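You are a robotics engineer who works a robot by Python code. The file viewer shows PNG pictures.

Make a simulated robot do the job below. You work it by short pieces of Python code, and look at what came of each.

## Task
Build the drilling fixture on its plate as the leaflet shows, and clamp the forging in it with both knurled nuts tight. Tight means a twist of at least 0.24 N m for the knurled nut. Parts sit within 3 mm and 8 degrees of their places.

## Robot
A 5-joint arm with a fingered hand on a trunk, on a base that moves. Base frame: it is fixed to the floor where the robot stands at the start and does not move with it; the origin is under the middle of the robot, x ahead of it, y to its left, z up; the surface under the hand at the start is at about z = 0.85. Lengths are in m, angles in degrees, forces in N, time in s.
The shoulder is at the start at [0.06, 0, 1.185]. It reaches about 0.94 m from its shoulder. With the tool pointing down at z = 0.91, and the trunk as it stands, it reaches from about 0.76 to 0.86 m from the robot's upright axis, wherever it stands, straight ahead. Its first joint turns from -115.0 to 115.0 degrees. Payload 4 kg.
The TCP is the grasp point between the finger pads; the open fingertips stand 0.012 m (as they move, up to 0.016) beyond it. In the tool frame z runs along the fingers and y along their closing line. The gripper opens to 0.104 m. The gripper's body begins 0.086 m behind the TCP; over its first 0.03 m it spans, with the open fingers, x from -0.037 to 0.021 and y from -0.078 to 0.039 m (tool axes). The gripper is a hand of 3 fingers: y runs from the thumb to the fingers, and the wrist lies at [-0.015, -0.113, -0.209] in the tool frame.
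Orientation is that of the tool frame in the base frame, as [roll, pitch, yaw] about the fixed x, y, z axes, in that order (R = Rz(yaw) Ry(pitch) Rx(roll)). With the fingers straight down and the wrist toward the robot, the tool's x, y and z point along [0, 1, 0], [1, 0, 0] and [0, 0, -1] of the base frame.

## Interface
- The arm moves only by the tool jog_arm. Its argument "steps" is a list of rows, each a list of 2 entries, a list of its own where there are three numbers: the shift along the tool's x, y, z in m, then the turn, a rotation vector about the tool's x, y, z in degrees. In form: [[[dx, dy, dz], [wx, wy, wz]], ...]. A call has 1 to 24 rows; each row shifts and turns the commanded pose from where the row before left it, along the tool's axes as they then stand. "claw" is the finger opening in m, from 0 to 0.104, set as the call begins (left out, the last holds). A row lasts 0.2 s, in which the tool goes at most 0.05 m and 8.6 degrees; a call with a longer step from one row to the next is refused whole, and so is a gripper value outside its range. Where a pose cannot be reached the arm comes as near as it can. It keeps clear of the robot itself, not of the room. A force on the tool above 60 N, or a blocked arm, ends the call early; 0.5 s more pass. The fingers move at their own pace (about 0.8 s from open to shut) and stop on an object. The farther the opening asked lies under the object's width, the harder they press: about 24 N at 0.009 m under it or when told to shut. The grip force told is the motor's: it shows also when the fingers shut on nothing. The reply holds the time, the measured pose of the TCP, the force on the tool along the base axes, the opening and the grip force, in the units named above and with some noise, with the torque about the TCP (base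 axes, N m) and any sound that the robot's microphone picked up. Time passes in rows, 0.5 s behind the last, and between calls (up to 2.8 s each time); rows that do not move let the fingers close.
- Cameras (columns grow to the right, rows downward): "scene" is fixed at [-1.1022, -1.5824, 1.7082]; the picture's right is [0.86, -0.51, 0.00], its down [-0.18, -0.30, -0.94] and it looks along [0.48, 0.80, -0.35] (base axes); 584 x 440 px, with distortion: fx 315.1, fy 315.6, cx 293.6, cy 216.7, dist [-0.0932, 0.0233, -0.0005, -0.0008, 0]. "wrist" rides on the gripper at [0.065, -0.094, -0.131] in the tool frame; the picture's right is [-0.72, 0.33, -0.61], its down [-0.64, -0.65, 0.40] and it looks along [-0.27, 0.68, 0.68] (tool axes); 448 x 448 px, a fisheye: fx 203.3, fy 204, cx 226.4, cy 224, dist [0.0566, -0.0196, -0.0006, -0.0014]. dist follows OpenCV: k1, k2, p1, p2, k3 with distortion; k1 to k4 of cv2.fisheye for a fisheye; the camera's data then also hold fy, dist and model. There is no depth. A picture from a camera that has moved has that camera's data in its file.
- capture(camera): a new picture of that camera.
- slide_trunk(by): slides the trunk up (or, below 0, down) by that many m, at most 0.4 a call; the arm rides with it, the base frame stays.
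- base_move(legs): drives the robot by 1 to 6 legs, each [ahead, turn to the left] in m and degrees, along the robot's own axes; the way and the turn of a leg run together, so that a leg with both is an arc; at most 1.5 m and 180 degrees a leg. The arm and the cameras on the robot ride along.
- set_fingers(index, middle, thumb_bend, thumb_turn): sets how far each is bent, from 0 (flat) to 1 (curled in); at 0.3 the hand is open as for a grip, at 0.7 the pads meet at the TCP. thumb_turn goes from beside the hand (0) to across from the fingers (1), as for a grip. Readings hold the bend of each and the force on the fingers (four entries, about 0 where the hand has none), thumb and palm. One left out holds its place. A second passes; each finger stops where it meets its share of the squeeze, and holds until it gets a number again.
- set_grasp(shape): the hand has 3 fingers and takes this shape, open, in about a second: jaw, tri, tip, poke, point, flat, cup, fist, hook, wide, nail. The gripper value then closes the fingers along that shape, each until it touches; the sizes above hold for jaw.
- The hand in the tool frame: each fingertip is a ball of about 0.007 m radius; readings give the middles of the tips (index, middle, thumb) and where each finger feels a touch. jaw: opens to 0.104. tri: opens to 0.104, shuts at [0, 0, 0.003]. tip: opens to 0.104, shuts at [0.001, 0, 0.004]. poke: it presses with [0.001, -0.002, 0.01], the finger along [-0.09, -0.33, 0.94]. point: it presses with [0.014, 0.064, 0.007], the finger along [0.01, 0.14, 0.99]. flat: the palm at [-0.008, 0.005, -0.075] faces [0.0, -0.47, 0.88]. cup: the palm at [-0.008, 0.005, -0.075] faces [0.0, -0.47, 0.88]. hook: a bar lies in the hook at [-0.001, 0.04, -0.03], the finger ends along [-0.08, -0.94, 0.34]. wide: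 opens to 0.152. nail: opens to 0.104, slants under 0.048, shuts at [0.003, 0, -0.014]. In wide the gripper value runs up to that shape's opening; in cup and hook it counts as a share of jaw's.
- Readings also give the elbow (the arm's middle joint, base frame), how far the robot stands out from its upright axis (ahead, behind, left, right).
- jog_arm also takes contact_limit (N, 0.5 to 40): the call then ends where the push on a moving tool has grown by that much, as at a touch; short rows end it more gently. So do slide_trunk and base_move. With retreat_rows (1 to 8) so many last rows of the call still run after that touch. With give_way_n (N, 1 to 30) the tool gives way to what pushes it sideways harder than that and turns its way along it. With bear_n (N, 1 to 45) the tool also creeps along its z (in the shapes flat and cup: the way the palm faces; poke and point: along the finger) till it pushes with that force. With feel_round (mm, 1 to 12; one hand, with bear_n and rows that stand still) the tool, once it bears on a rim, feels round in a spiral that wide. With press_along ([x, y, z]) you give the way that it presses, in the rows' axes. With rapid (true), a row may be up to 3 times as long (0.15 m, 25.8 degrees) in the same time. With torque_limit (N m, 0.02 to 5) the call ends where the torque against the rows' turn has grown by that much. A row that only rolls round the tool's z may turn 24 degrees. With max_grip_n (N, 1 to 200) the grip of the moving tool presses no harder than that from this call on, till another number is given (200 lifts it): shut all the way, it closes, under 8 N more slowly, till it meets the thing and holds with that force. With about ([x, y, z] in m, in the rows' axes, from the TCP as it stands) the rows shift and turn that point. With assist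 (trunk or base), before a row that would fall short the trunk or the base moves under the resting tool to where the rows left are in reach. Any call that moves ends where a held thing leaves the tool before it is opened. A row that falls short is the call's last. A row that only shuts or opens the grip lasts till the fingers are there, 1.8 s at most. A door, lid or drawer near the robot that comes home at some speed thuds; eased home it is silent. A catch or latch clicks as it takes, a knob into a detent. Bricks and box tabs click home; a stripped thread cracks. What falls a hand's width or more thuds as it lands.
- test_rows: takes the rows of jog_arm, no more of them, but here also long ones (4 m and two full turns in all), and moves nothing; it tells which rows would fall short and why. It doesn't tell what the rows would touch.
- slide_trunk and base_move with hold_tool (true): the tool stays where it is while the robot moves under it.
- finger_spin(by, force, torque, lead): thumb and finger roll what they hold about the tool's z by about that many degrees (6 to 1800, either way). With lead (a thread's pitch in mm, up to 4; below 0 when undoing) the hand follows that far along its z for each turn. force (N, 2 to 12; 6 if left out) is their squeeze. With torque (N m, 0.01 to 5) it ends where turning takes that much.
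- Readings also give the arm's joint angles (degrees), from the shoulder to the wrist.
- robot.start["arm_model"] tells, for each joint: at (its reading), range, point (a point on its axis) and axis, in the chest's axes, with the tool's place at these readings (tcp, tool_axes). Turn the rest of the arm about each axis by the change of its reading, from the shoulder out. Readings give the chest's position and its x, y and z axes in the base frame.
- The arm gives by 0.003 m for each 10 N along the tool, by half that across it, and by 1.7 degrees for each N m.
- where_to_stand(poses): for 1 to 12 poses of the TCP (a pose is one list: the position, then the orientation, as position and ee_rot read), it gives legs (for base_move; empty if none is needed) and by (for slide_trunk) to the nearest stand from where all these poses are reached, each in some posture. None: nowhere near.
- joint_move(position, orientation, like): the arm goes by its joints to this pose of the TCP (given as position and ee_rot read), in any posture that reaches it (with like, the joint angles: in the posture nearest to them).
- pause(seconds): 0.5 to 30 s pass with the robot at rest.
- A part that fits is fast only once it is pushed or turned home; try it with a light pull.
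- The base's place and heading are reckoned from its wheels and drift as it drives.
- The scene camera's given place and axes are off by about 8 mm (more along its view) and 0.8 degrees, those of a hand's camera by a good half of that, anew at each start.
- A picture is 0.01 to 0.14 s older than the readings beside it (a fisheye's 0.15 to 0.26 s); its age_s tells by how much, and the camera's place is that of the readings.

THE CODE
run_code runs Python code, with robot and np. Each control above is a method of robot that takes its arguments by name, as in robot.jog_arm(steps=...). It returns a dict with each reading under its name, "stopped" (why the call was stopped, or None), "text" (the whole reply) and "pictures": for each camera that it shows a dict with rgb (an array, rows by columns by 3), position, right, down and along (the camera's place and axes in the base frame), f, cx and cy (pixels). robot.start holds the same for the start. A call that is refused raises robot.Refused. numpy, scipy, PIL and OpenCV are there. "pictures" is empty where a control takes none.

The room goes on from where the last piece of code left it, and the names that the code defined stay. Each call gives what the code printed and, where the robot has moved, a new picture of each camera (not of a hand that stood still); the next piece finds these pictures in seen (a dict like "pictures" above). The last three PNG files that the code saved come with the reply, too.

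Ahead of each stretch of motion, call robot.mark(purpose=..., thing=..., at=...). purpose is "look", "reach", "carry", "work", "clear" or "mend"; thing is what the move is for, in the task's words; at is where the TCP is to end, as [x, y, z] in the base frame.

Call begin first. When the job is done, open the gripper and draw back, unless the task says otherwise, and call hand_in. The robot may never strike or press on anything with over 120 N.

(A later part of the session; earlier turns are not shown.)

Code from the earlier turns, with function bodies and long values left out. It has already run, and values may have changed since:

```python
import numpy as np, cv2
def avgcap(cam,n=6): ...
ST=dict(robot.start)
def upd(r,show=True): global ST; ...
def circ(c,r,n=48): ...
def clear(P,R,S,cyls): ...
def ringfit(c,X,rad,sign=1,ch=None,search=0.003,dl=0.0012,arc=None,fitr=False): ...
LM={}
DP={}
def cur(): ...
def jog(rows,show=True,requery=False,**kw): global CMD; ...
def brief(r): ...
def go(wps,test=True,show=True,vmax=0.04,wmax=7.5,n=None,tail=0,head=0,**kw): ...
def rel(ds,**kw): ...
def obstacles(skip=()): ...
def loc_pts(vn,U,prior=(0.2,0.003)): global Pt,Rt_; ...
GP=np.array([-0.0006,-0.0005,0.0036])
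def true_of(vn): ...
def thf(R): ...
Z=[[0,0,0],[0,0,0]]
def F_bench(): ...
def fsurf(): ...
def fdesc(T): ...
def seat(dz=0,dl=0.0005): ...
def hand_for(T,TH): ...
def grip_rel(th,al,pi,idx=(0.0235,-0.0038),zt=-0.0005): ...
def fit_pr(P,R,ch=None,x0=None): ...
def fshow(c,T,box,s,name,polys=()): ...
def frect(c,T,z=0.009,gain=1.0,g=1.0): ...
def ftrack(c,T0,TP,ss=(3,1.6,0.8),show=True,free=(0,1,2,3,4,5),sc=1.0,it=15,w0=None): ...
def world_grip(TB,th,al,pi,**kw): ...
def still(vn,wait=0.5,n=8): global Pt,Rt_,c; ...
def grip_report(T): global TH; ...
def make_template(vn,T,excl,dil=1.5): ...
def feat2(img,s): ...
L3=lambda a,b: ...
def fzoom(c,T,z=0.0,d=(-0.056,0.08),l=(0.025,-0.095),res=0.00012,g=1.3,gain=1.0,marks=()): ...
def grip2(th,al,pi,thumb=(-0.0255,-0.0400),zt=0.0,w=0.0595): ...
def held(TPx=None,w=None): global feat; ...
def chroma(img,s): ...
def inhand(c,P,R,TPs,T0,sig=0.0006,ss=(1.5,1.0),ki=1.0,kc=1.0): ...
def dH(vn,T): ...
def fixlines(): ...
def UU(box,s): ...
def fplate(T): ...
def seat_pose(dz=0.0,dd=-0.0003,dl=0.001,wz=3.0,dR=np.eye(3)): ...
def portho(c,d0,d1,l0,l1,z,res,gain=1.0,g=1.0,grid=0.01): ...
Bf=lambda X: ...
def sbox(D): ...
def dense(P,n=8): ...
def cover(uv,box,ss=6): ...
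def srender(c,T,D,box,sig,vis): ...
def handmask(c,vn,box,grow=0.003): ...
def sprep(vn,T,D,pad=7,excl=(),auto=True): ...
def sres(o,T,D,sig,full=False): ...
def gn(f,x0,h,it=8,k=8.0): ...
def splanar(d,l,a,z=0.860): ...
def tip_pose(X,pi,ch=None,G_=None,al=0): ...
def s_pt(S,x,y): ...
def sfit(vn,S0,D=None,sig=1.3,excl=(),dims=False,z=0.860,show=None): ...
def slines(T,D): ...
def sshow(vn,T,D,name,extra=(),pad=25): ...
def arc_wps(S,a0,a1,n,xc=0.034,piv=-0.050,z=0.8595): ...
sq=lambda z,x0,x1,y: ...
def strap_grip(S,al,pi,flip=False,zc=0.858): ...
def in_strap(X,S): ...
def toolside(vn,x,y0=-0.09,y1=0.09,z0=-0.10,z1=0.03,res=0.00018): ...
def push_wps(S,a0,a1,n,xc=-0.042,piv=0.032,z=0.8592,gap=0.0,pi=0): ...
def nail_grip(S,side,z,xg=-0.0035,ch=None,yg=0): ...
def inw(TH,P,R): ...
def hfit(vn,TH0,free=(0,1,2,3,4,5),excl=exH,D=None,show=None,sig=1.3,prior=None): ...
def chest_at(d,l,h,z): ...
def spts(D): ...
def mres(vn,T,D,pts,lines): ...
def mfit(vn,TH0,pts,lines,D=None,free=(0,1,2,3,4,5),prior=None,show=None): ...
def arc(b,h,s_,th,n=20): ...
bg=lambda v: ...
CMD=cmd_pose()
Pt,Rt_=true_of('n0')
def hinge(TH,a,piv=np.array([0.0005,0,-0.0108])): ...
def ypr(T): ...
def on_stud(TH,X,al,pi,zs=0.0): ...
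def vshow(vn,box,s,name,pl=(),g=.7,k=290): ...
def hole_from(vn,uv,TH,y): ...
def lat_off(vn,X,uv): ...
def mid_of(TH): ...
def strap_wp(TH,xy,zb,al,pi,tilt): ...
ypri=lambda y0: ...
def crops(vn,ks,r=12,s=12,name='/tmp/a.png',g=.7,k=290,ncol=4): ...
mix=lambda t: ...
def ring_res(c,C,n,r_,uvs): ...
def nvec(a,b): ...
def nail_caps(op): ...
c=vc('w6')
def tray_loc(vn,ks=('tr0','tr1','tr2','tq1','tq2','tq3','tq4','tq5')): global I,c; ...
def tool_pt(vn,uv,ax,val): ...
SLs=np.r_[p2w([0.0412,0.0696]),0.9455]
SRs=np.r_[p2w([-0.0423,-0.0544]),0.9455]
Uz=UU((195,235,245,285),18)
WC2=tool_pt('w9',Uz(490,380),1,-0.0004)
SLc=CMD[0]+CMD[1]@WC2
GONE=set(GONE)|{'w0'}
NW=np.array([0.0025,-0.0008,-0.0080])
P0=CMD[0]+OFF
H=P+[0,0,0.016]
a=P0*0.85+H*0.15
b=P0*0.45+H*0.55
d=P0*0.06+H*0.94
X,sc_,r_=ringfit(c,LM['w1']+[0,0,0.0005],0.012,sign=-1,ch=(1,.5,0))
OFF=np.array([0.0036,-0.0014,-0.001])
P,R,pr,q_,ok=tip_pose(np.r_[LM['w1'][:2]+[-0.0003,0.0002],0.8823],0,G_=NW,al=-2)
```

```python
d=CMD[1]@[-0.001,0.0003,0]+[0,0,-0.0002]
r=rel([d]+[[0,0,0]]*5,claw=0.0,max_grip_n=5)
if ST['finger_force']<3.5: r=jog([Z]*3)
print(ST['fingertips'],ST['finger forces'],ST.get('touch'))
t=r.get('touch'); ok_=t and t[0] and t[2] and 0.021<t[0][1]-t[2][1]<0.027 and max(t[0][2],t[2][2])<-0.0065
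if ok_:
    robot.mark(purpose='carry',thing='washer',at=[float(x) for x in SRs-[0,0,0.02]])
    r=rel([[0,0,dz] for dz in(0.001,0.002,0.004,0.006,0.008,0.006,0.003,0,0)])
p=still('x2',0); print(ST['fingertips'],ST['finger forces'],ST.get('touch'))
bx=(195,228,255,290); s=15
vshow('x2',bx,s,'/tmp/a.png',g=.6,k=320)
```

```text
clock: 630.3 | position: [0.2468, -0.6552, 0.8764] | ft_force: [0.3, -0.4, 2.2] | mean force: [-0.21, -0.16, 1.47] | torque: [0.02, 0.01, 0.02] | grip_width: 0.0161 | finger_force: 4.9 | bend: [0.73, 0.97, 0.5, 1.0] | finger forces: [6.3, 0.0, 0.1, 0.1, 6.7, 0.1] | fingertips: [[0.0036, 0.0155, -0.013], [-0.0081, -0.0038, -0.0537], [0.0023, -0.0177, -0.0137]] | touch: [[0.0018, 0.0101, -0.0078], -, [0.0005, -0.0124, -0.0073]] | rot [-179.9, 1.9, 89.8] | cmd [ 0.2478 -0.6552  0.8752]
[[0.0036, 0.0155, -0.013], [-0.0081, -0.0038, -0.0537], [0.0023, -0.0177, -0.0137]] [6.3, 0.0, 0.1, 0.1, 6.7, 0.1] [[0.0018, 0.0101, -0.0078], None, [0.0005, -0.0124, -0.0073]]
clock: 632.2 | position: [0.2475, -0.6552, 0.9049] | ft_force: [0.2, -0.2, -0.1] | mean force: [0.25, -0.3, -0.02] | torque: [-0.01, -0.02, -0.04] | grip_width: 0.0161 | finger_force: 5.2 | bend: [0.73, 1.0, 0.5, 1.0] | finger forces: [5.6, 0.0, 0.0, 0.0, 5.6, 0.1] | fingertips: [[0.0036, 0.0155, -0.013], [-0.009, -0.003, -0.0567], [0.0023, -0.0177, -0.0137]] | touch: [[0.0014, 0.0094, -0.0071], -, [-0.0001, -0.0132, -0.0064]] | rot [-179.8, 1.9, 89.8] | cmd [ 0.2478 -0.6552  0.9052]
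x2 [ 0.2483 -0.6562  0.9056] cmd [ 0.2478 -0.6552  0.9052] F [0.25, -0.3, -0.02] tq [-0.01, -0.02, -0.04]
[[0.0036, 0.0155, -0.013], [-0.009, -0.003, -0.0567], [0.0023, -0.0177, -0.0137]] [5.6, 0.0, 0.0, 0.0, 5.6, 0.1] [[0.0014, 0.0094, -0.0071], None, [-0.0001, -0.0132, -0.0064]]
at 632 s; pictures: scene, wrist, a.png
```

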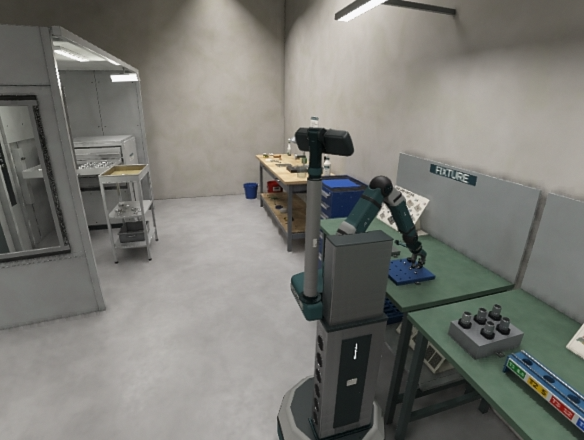

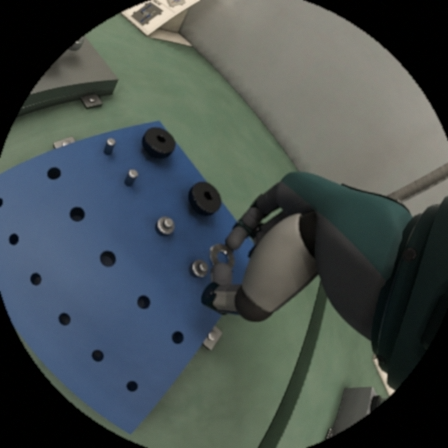

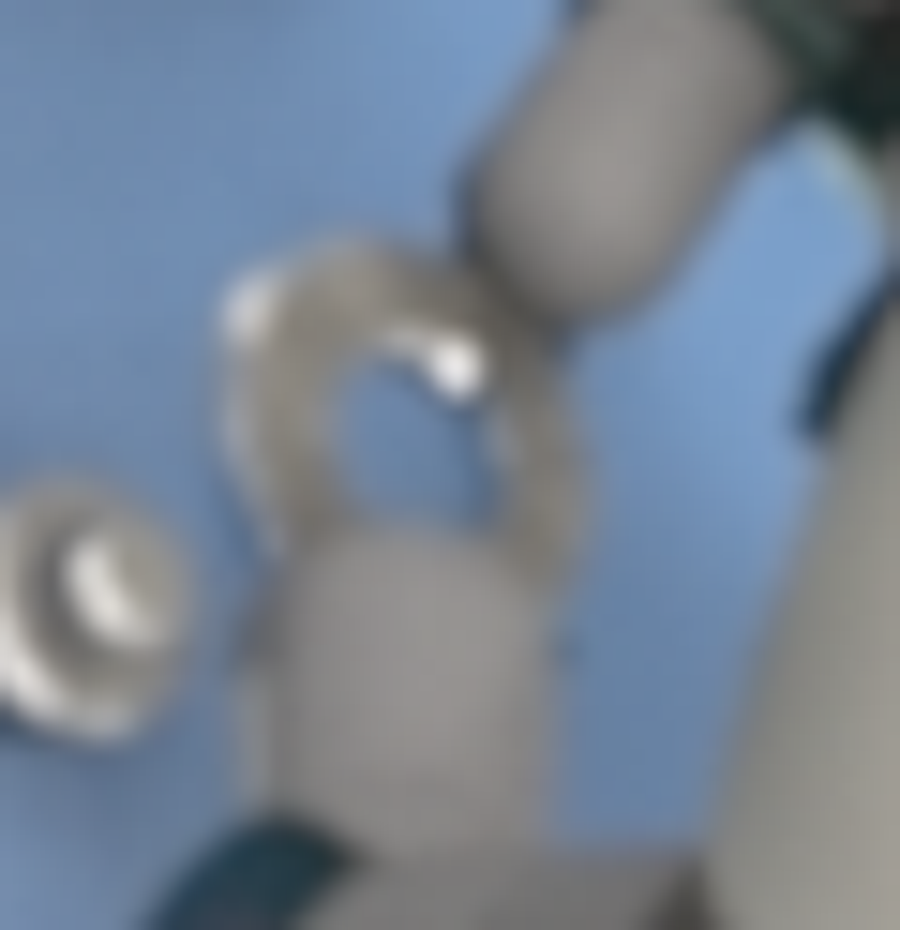

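```python
U=UU(bx,s)
WC=tool_pt('x2',U(408,455),1,0.0); print(WC)
P0=CMD[0]+OFF; pr0=cur()[2:]
P,R,pr,q_,ok=tip_pose(SRs+[0,0,0.0065],0,G_=WC,al=-2); print(P,q_.round(1),ok)
OFF=np.array([0.0022,-0.0006,-0.0003])
a=P0*0.92+P*0.08; a[2]=0.932; b=P0*0.6+P*0.4; b[2]=0.958; d=P0*0.12+P*0.88; d[2]=0.961
r=go([np.r_[a,pr0],np.r_[b,pr],np.r_[d,pr],np.r_[P,pr]],vmax=0.035,tail=3)
p=still('x3',0); print(ST['fingertips'],ST['finger forces'],ST.get('touch'))
vshow('x3',(0,60,330,448),2.5,'/tmp/c.png',fixlines(),g=.8,k=270)
CU=crops('x3',['cBL','cBR','cTR','RV0','RV3','RV2','Rhh','Rh'],r=14,s=10,g=.8,k=290,name='/tmp/b.png')
vshow('x3',(195,235,245,285),18,'/tmp/a.png',g=.7,k=290)
```

```text
[ 0.0021  0.     -0.0055]
[ 0.253  -0.3185  0.9466] [46.5 34.8  0.  96.6  0.  11.5 -3.3] True
clock: 635.9 | position: [0.2531, -0.3178, 0.9477] | ft_force: [0.0, -0.2, 0.3] | mean force: [0.17, -0.19, 0.12] | torque: [0.01, -0.03, 0.02] | grip_width: 0.0161 | finger_force: 5.3 | bend: [0.73, 1.0, 0.5, 1.0] | finger forces: [6.3, 0.0, 0.2, 0.0, 6.2, 0.0] | fingertips: [[0.0036, 0.0155, -0.013], [-0.009, -0.003, -0.0567], [0.0029, -0.0181, -0.0142]] | touch: [[0.0015, 0.0108, -0.0066], -, [-0.0001, -0.0128, -0.0071]] | rot [179.9, 2.0, 122.5] | cmd [ 0.2508 -0.3179  0.9469]
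x3 [ 0.2538 -0.3172  0.9462] cmd [ 0.2508 -0.3179  0.9469] F [0.17, -0.19, 0.12] tq [0.01, -0.03, 0.02]
[[0.0036, 0.0155, -0.013], [-0.009, -0.003, -0.0567], [0.0029, -0.0181, -0.0142]] [6.3, 0.0, 0.2, 0.0, 6.2, 0.0] [[0.0015, 0.0108, -0.0066], None, [-0.0001, -0.0128, -0.0071]]
at 636 s; pictures: scene, wrist, c.png, b.png, a.png
```

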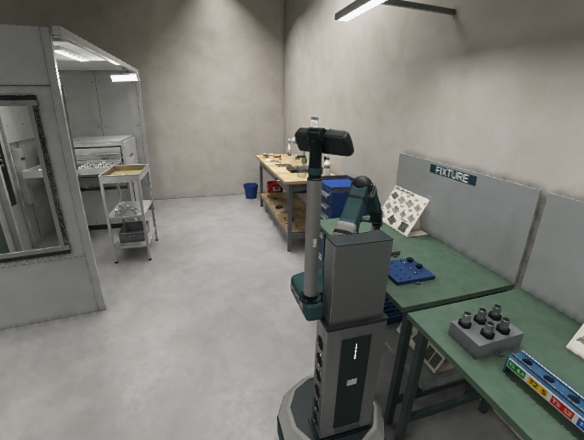

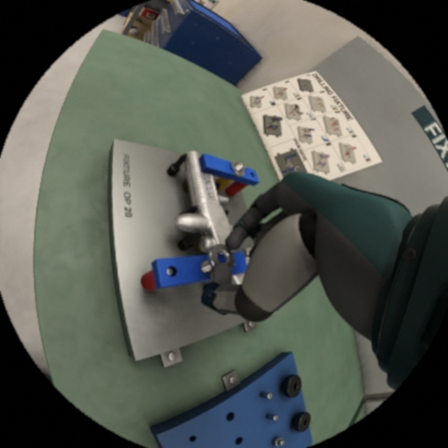

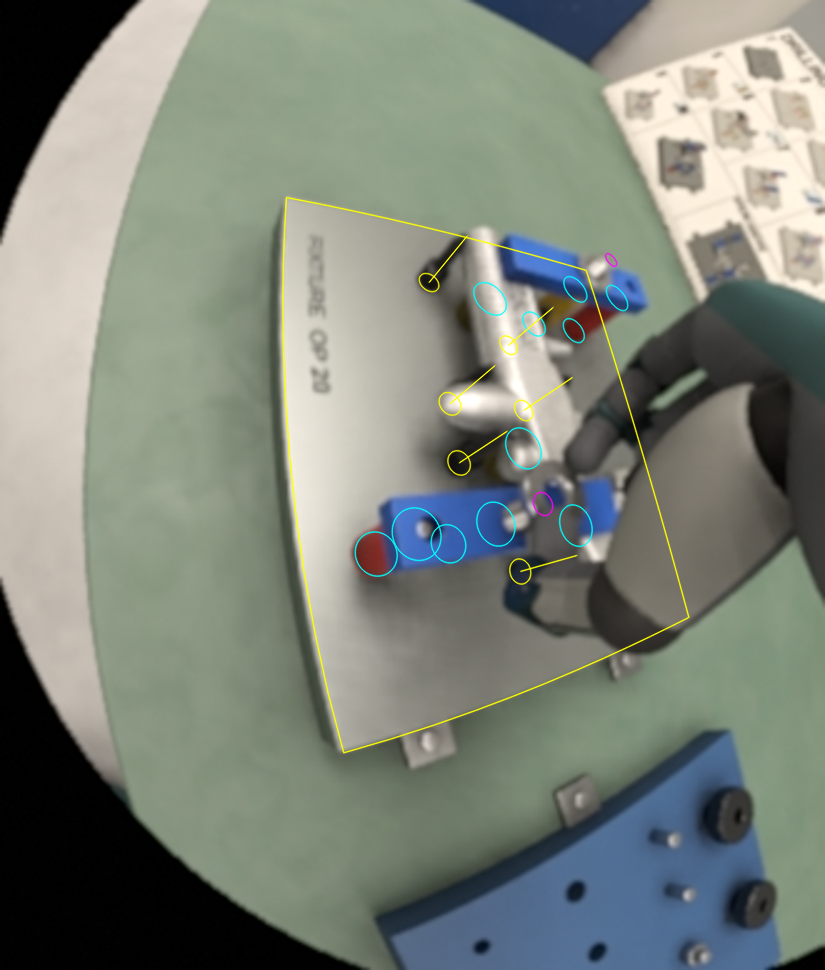

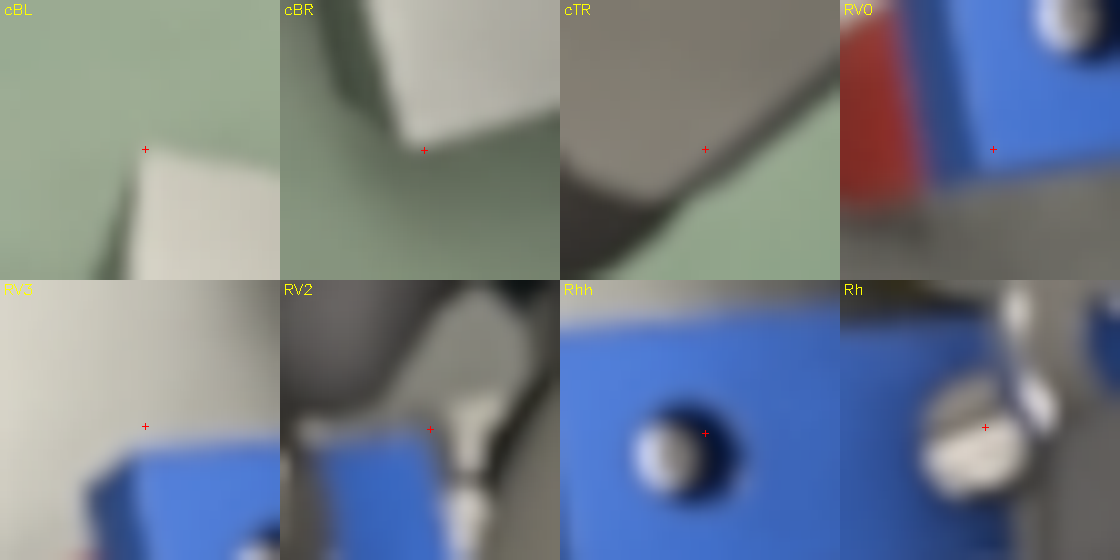

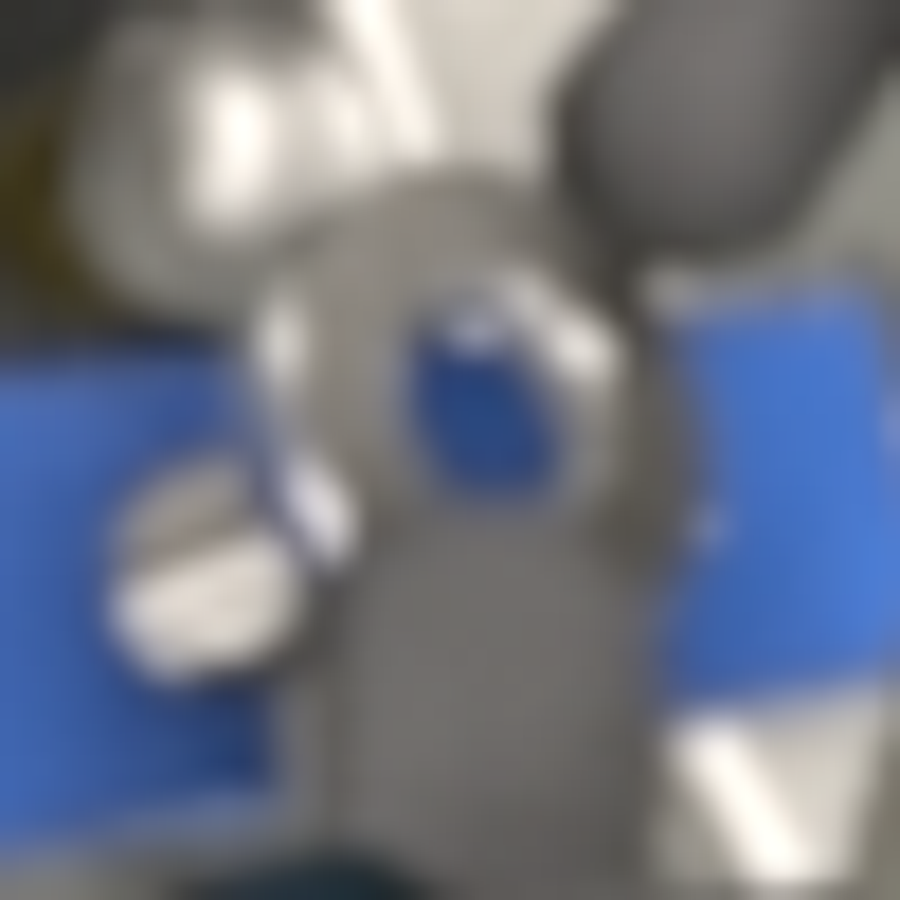

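```python
loc_pts('x3',{'cBL':CU('cBL',141,146),'cBR':CU('cBR',408,151),'RV0':CU('RV0',978,172),'RV3':CU('RV3',134,452),'RV2':CU('RV2',424,434),'Rhh':CU('Rhh',690,453),'Rh':CU('Rh',970,444)},prior=(0.3,0.004))
WC2=tool_pt('x3',Uz(484,400),1,0.0003); X=Pt+Rt_@WC2; d=SRs-X; print(WC2,d*1e3,d@Rt_*1e3)
vshow('x3',(195,235,245,285),18,'/tmp/a.png',[(circ(SRs,0.0045),(255,0,255)),(circ(SRs-[0,0,0.0145],0.0045),(255,0,255))]+[(Pt+(WC2+[0,0,dz]+circ(np.zeros(3),r_))@Rt_.T,(255,255,0)) for r_ in(0.0053,0.012) for dz in(-0.0015,0.0015)],g=.7,k=290)
```

```text
[0.04 0.42 0.19 0.56 0.92 0.05 0.22] [-0.74  0.42 -0.05] [1.3 1.1 1.3] true [ 0.2551 -0.316   0.9475] OFF [4.3 1.8 0.6]
[ 0.003   0.0003 -0.006 ] [-1.8657 -3.4303 -7.8918] [-1.5394 -3.3377  8.0009]
at 636 s; pictures: a.png
```

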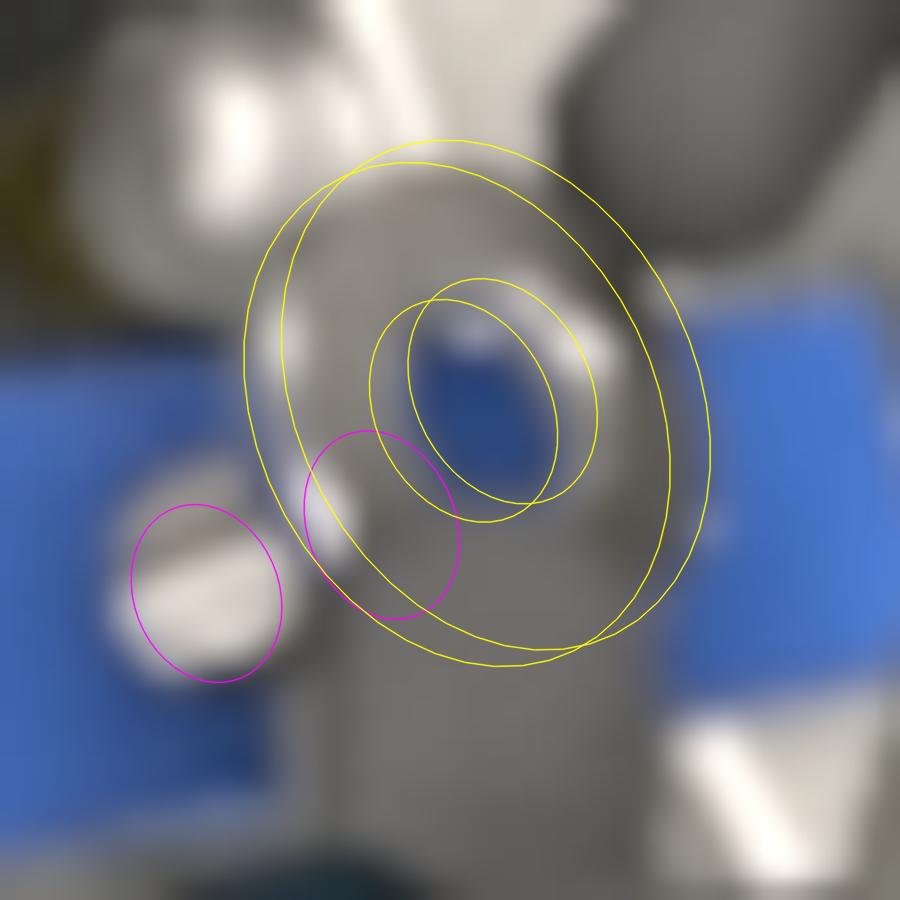

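```python
r=rel([[-0.0006,-0.0014,-0.002],[-0.0004,-0.0012,-0.002],[0,0,0],[0,0,0],[0,0,0]],contact_limit=2.5)
p=still('x4',0); DP['x4']=DP['x3'].copy()
CU=crops('x4',['cBL','cBR','cTR','RV0','RV3','RV2','Rhh','Rh'],r=14,s=10,g=.8,k=290,name='/tmp/b.png')
Pt,Rt_=true_of('x4')
vshow('x4',(195,235,245,285),18,'/tmp/a.png',[(circ(SRs,0.0045),(255,0,255)),(circ(SRs-[0,0,0.0145],0.0045),(255,0,255))]+[(Pt+(WC2+[0,0,dz]+circ(np.zeros(3),r_))@Rt_.T,(255,255,0)) for r_ in(0.0053,) for dz in(-0.0015,0.0015)],g=.7,k=290)
X=Pt+Rt_@WC2; d=SRs-X; print(d*1e3,d@Rt_*1e3)
```

```text
clock: 637.1 | position: [0.251, -0.3192, 0.9421] | ft_force: [0.3, 0.3, -1.0] | mean force: [0.12, -0.22, -0.31] | torque: [0.03, 0.05, -0.02] | grip_width: 0.016 | finger_force: 4.8 | bend: [0.72, 1.0, 0.5, 1.0] | finger forces: [6.4, 0.1, 0.0, 0.0, 6.3, 0.0] | fingertips: [[0.0034, 0.0165, -0.0135], [-0.009, -0.003, -0.0567], [0.0041, -0.0161, -0.0159]] | touch: [[0.0029, 0.0114, -0.0071], -, [0.0013, -0.0118, -0.0071]] | rot [179.7, 1.9, 122.4] | cmd [ 0.2498 -0.3205  0.9429]
x4 [ 0.2513 -0.3191  0.9421] cmd [ 0.2498 -0.3205  0.9429] F [0.12, -0.22, -0.31] tq [0.03, 0.05, -0.02]
[ 0.657  -1.4661 -3.7979] [-1.4269 -0.1884  3.8644]
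at 637 s; pictures: scene, wrist, b.png, a.png
```

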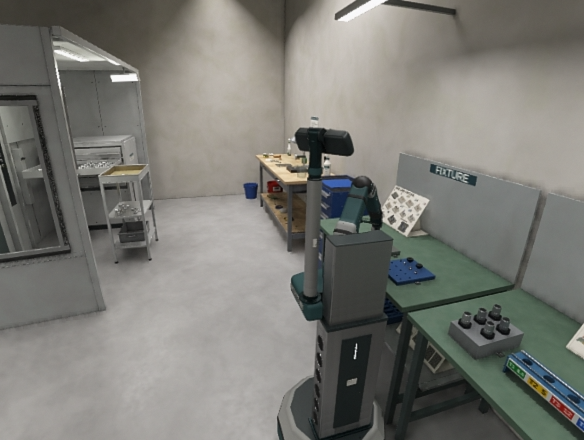

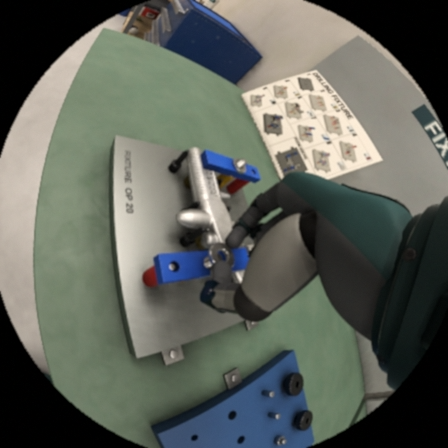

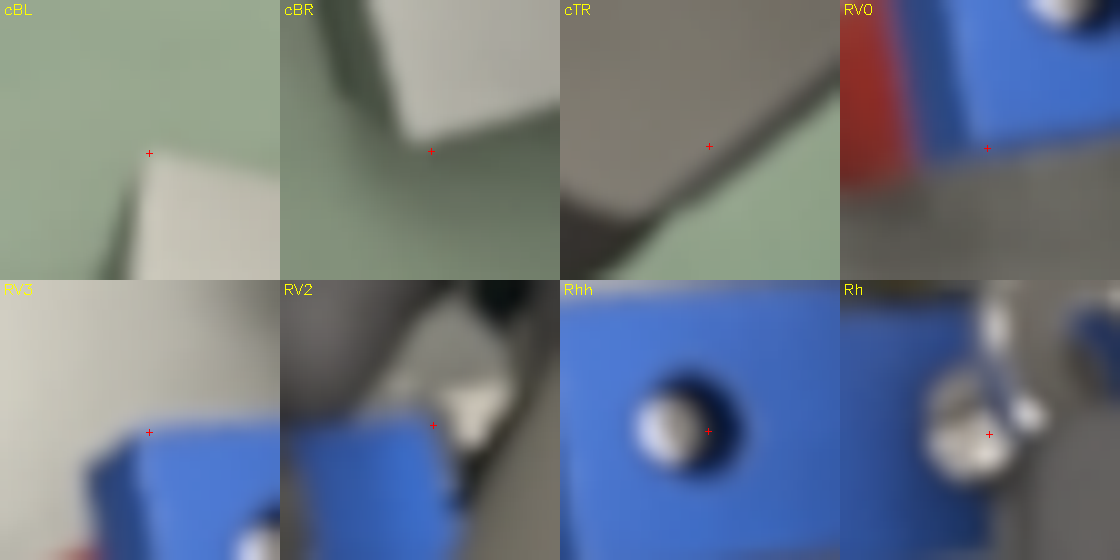

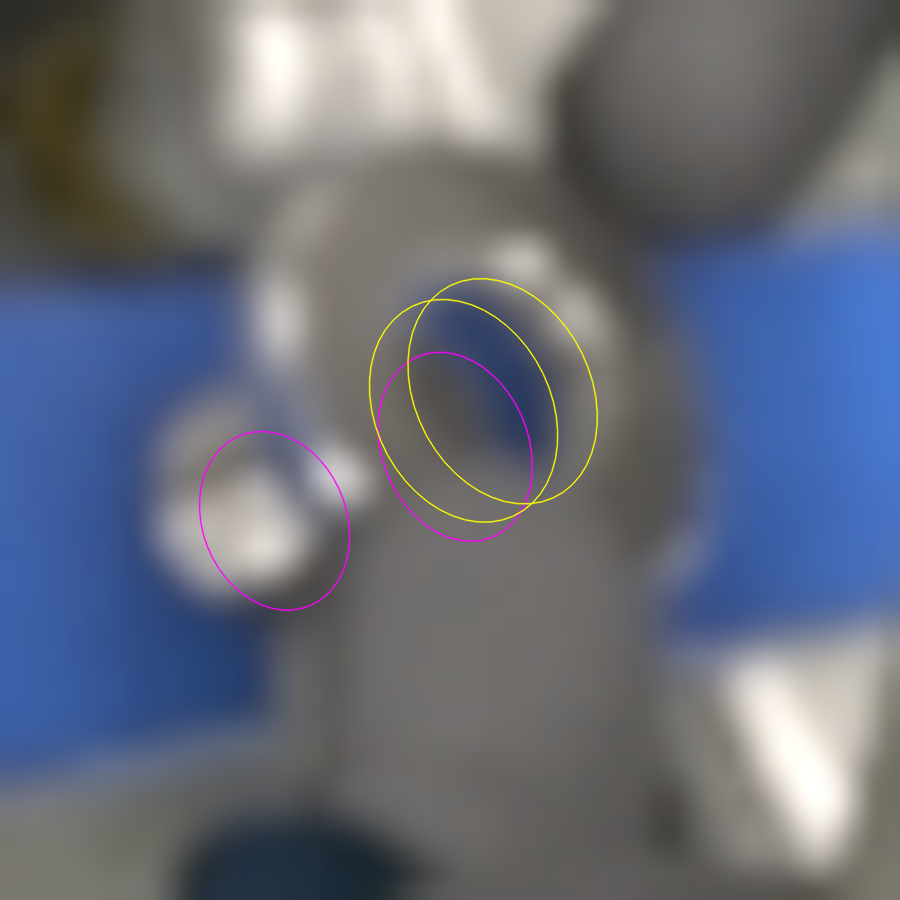

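```python
loc_pts('x4',{'cBL':CU('cBL',143,150),'cBR':CU('cBR',411,147),'RV0':CU('RV0',975,150),'RV3':CU('RV3',137,428),'RV2':CU('RV2',428,410),'Rhh':CU('Rhh',694,425),'Rh':CU('Rh',972,424)},prior=(0.3,0.004))
for y in(0.0003,0.0012):
    WC2=tool_pt('x4',Uz(474,374),1,y); X=Pt+Rt_@WC2; d=SRs-X; print(WC2,d*1e3,d@Rt_*1e3)
vshow('x4',(195,235,245,285),18,'/tmp/a.png',[(circ(SRs,0.0045),(255,0,255)),(circ(SRs-[0,0,0.0145],0.0045),(255,0,255))]+[(Pt+(WC2+[0,0,dz]+circ(np.zeros(3),r_))@Rt_.T,(255,255,0)) for r_ in(0.0053,0.012) for dz in(-0.0015,0.0015)],g=.7,k=290)
```

```text
[0.09 0.75 0.83 0.29 1.18 0.14 0.81] [-0.73  0.41 -0.02] [2.1 0.3 1.4] true [ 0.2534 -0.3189  0.9435] OFF [3.6 1.6 0.6]
[ 0.0044  0.0003 -0.0071] [ 0.6021 -1.8844 -4.8806] [-1.7039 -0.4491  4.9626]
[ 0.0039  0.0012 -0.0059] [-0.4621 -1.8638 -3.7044] [-1.1665 -1.3492  3.772 ]
at 637 s; pictures: a.png
```

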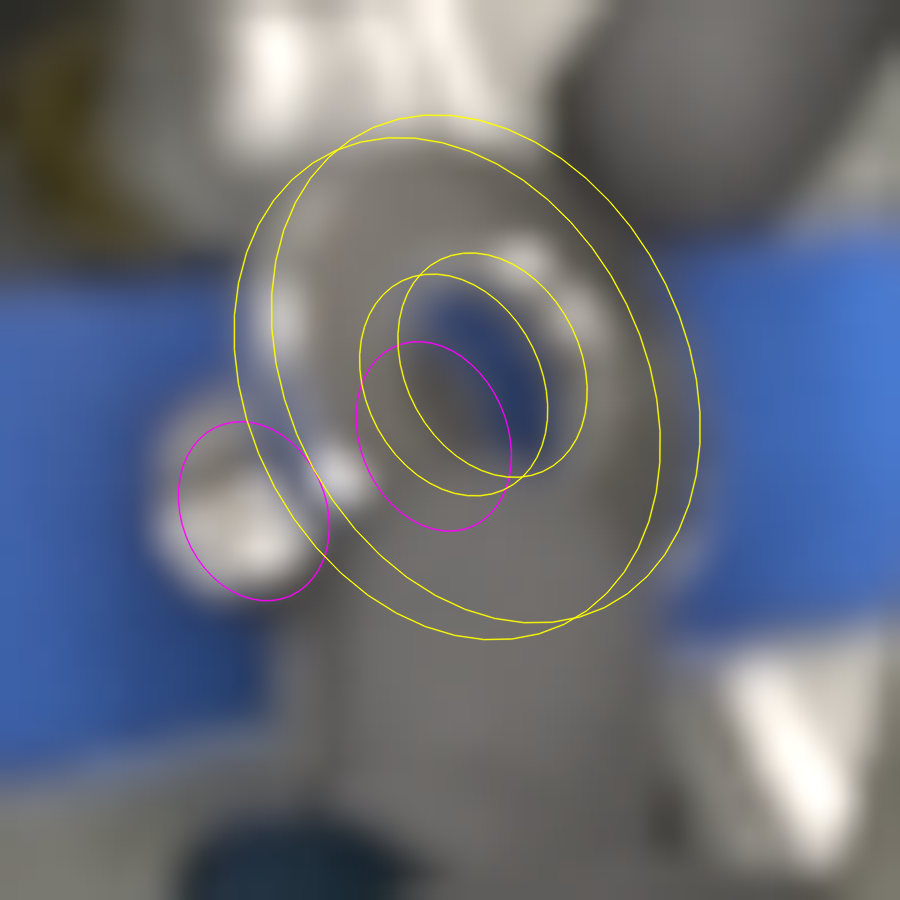

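```python
dd=CMD[1]@[-0.0007,-0.0011,0]; dd[2]=0
r=rel([dd+[0,0,-0.0005]]+[[0,0,-0.001]]*6+[[0,0,-0.0016]]*7,contact_limit=3.5)
p=still('x5',0.5); print(ST['fingertips'],ST['finger forces'],ST.get('touch'))
vshow('x5',(185,225,255,295),13,'/tmp/a.png',g=.7,k=290)
```

```text
clock: 638.7 | position: [0.2531, -0.3214, 0.9409] | ft_force: [0.9, 1.3, 0.5] | torque: [0.02, 0.0, 0.03] | grip_width: 0.0155 | finger_force: 5.0 | bend: [0.73, 1.0, 0.5, 1.0] | finger forces: [6.3, 0.0, 0.0, 0.0, 5.1, 0.1] | fingertips: [[0.003, 0.0148, -0.0125], [-0.009, -0.003, -0.0567], [0.0035, -0.0175, -0.0147]] | touch: [[0.0013, 0.0109, -0.0069], -, [0.0022, -0.0114, -0.0074]] | stopped in row 6: the force on the tool changed by as much as was asked; the commanded pose now lies on the row's line, as far along as the tool got | rot [179.8, 2.1, 122.4] | cmd [ 0.2496 -0.3217  0.9408]
x5 [ 0.2518 -0.3212  0.9408] cmd [ 0.2496 -0.3217  0.9408] F [1.12, 1.31, 1.24] tq [-0.01, -0.02, 0.02]
[[0.003, 0.0148, -0.0125], [-0.009, -0.003, -0.0567], [0.0035, -0.0175, -0.0147]] [6.8, 0.1, 0.0, 0.1, 4.5, 0.1] [[0.0018, 0.011, -0.0071], None, [0.0023, -0.0119, -0.0075]]
at 639 s; pictures: scene, wrist, a.png
```

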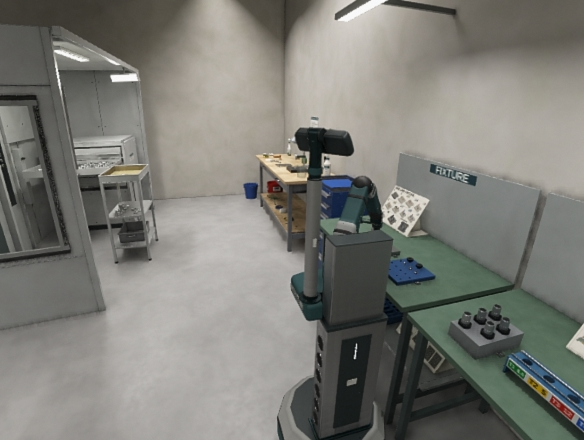

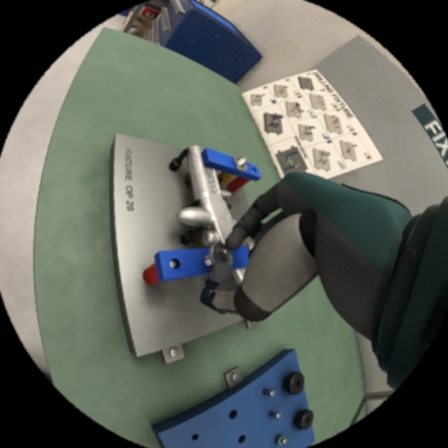

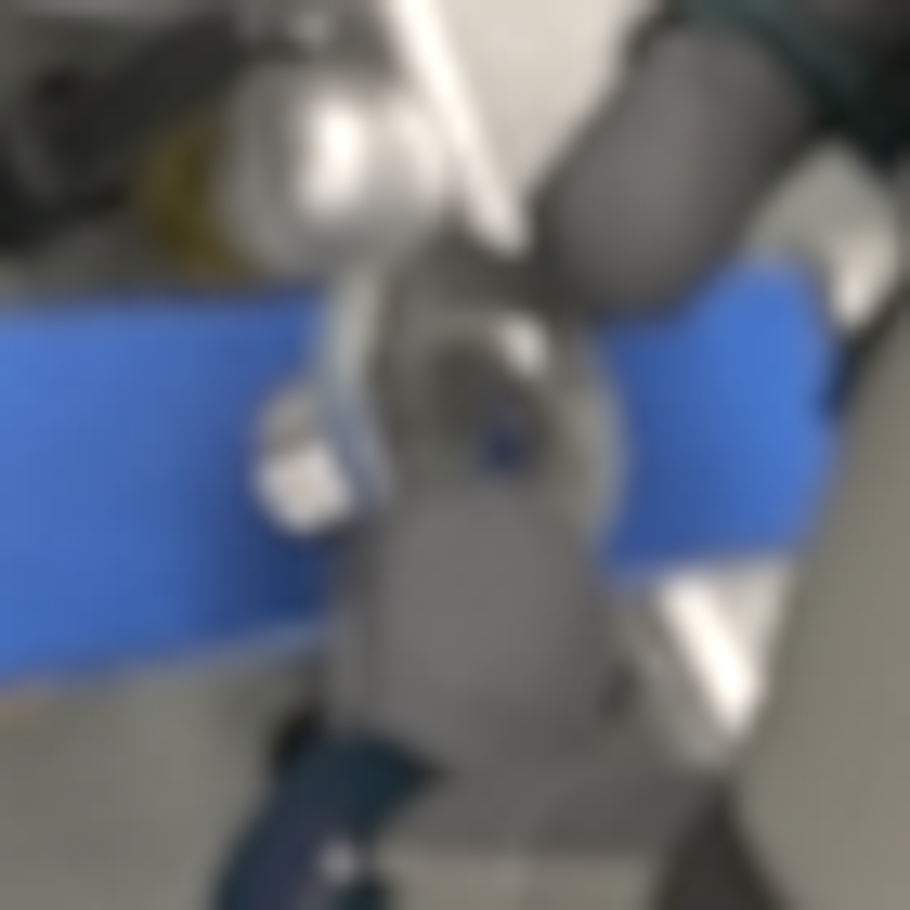

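```python
dd=CMD[1]@[0.0008,0.0008,0]; dd[2]=0
r=rel([dd*.6,dd*.4+[0,0,-0.0003]]+[[0,0,-0.001]]*4+[[0,0,-0.0016]]*6,contact_limit=4)
p=still('x6',0.5); print(ST['fingertips'],ST['finger forces'],ST.get('touch'))
vshow('x6',(185,225,255,295),13,'/tmp/a.png',g=.7,k=290)
```

```text
clock: 642.0 | position: [0.2502, -0.3192, 0.9281] | ft_force: [3.7, 0.5, 0.5] | torque: [-0.01, 0.01, -0.01] | grip_width: 0.0172 | finger_force: 3.4 | bend: [0.73, 0.98, 0.5, 1.0] | finger forces: [5.2, 0.1, 0.0, 0.1, 1.7, 0.1] | fingertips: [[0.003, 0.0148, -0.0125], [-0.0086, -0.0031, -0.0544], [0.0019, -0.0181, -0.0153]] | touch: [[0.0016, 0.0101, -0.0072], -, [0.0004, -0.0126, -0.0075]] | rot [179.7, 2.0, 122.5] | cmd [ 0.2498 -0.3206  0.9269]
x6 [ 0.2526 -0.3211  0.9275] cmd [ 0.2498 -0.3206  0.9269] F [3.12, -0.03, 1.19] tq [0.06, 0.04, -0.04]
[[0.003, 0.0148, -0.0125], [-0.0086, -0.0031, -0.0544], [0.0022, -0.0176, -0.0143]] [7.0, 0.0, 0.0, 0.1, 4.7, 0.0] [[0.0021, 0.0102, -0.0069], None, [0.0007, -0.013, -0.0068]]
at 643 s; pictures: scene, wrist, a.png
```

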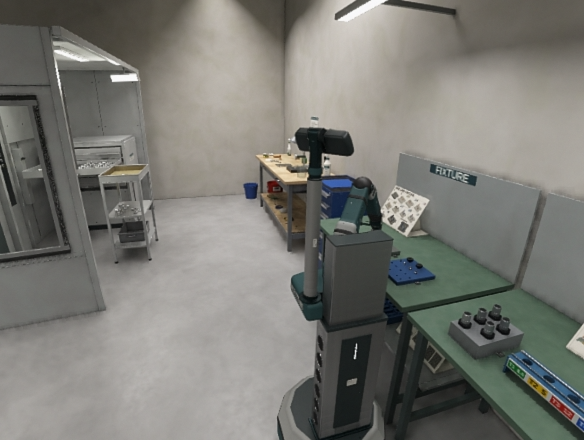

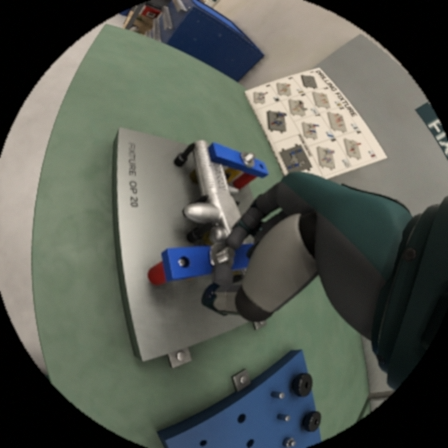

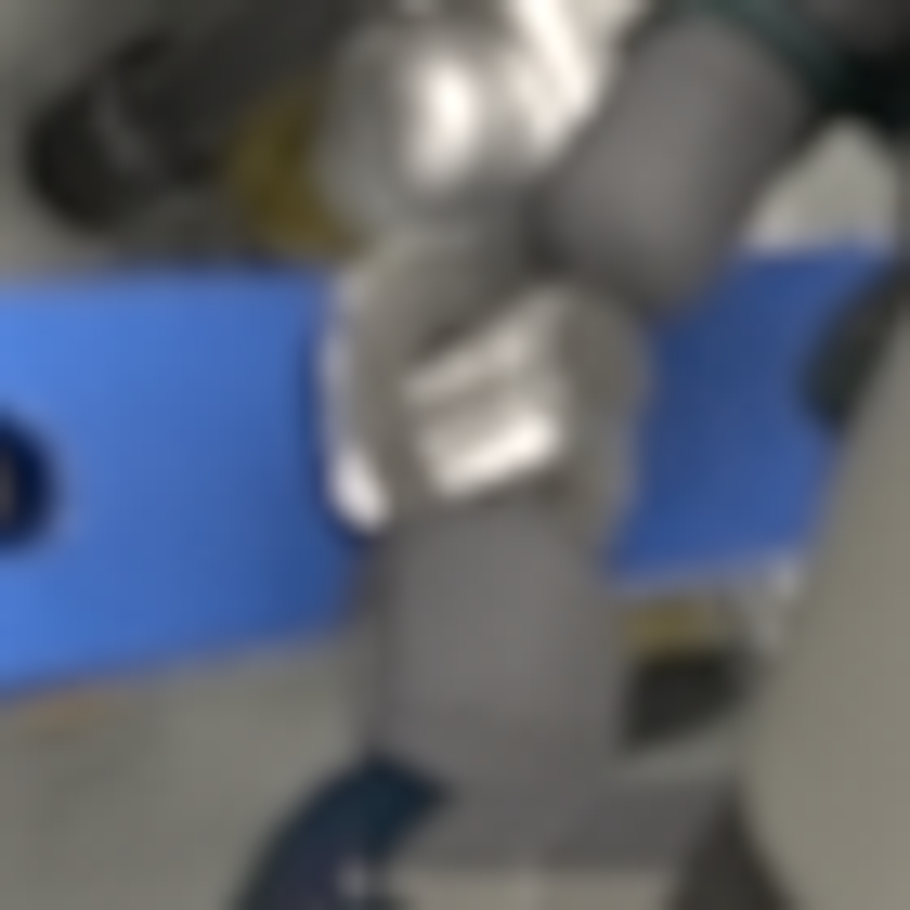

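```python
SRc=CMD[0]+CMD[1]@np.array([0.003,0.0003,-0.006]); print('stud in commanded frame',SRc,SRs-SRc)
robot.mark(purpose='clear',thing='washer',at=[float(x) for x in CMD[0]+[0,0,0.03]])
r=rel([[0.0006,0,0],[0,0,0],[0,0,0.003],[0,0,0.007],[0,0,0.010],[0,0,0.010]],claw=0.032)
GONE=set(GONE)|{'w1'}
OFF=np.array([0.0035,-0.0003,0.0])
P,R,pr,q_,ok=tip_pose(np.r_[LM['n0'][:2],0.886],0,G_=GP); print(P,q_.round(1),ok)
robot.mark(purpose='reach',thing='knurled nut',at=[float(x) for x in P])
P0=CMD[0]+OFF; H=P+[0,0,0.03]
a=P0*0.75+H*0.25; a[2]=0.96; b=P0*0.2+H*0.8; b[2]=0.942
r=go([np.r_[a,pr],np.r_[b,pr],np.r_[H,pr]],vmax=0.04)
r=upd(robot.set_grasp(shape='tip'),False); brief(r)
p=still('y0',0); tray_loc('y0',('tr0','tr1','tr2','tq0','tq1','tq2','tq3','tq4'))
X,sc_,r_=ringfit(c,LM['n0'],0.0045,sign=1); print((X-LM['n0'])*1e3,sc_)
vshow('y0',(165,235,245,315),11,'/tmp/a.png',[(circ(LM['n0'],0.0177),(255,255,0)),(circ(LM['n0']-[0,0,0.0105],0.0177),(255,128,0)),(circ(LM['n0'],0.0045),(255,255,0))],g=.5,k=340)
vshow('y0',(0,0,224,224),4,'/tmp/b.png',g=.8,k=280)
```

```text
stud in commanded frame [ 0.2483 -0.3177  0.9328] [0.0035 0.0011 0.0127]
clock: 644.8 | position: [0.248, -0.3224, 0.9567] | ft_force: [0.2, 0.4, 0.1] | torque: [0.01, 0.01, -0.02] | grip_width: 0.0326 | finger_force: 0.0 | bend: [0.69, 0.93, 0.5, 1.0] | finger forces: [0.0, 0.0, 0.0, 0.1, 0.0, 0.0] | fingertips: [[0.0013, 0.0238, -0.0143], [-0.0087, -0.0049, -0.0472], [0.0024, -0.0238, -0.0154]] | rot [179.7, 2.1, 122.5] | cmd [ 0.2504 -0.3206  0.9569]
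[ 0.3319 -0.5388  0.8896] [68.2 40.6  0.  97.8  0.   4.6 -0. ] True
clock: 647.5 | position: [0.3277, -0.5379, 0.9197] | ft_force: [0.4, 0.4, 0.6] | torque: [0.02, 0.01, -0.01] | grip_width: 0.0326 | finger_force: 0.0 | bend: [0.69, 0.93, 0.5, 1.0] | finger forces: [0.0, 0.0, 0.0, 0.0, 0.0, 0.0] | fingertips: [[0.0013, 0.0238, -0.0143], [-0.0087, -0.0049, -0.0472], [0.0024, -0.0238, -0.0154]] | rot [-179.9, 0.1, 98.5] | cmd [ 0.3284 -0.5385  0.9196]
clock: 648.4 | position: [0.3278, -0.5382, 0.9196] | ft_force: [0.4, 0.2, 0.1] | torque: [0.0, 0.02, 0.02] | grip_width: 0.0979 | finger_force: 0.2 | bend: [0.31, 0.93, 0.33, 0.98] | finger forces: [0.0, 0.0, 0.0, 0.0, 0.0, 0.0] | fingertips: [[-0.0001, 0.0571, 0.0034], [-0.0087, -0.0049, -0.0472], [0.0009, -0.0588, 0.0015]] | rot [-179.9, 0.1, 98.5] | cmd [ 0.3284 -0.5385  0.9196]
y0 [ 0.3279 -0.5378  0.9191] cmd [ 0.3284 -0.5385  0.9196] F [3.12, -0.03, 1.19] tq [0.0, 0.02, 0.02]
[0.09 0.23 0.13] [-0.03  0.    0.04] [ 3.5 -0.2 -0.2] true [ 0.3314 -0.538   0.9189] OFF [ 3.   0.5 -0.7]
[0.09 0.23 0.13] [-0.03  0.    0.04] [ 3.5 -0.2 -0.2] true [ 0.3314 -0.538   0.9189] OFF [ 3.   0.5 -0.7]
[-0.452  -0.1467  0.    ] 3.7223196029663086
at 648 s; pictures: scene, wrist, a.png, b.png
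```

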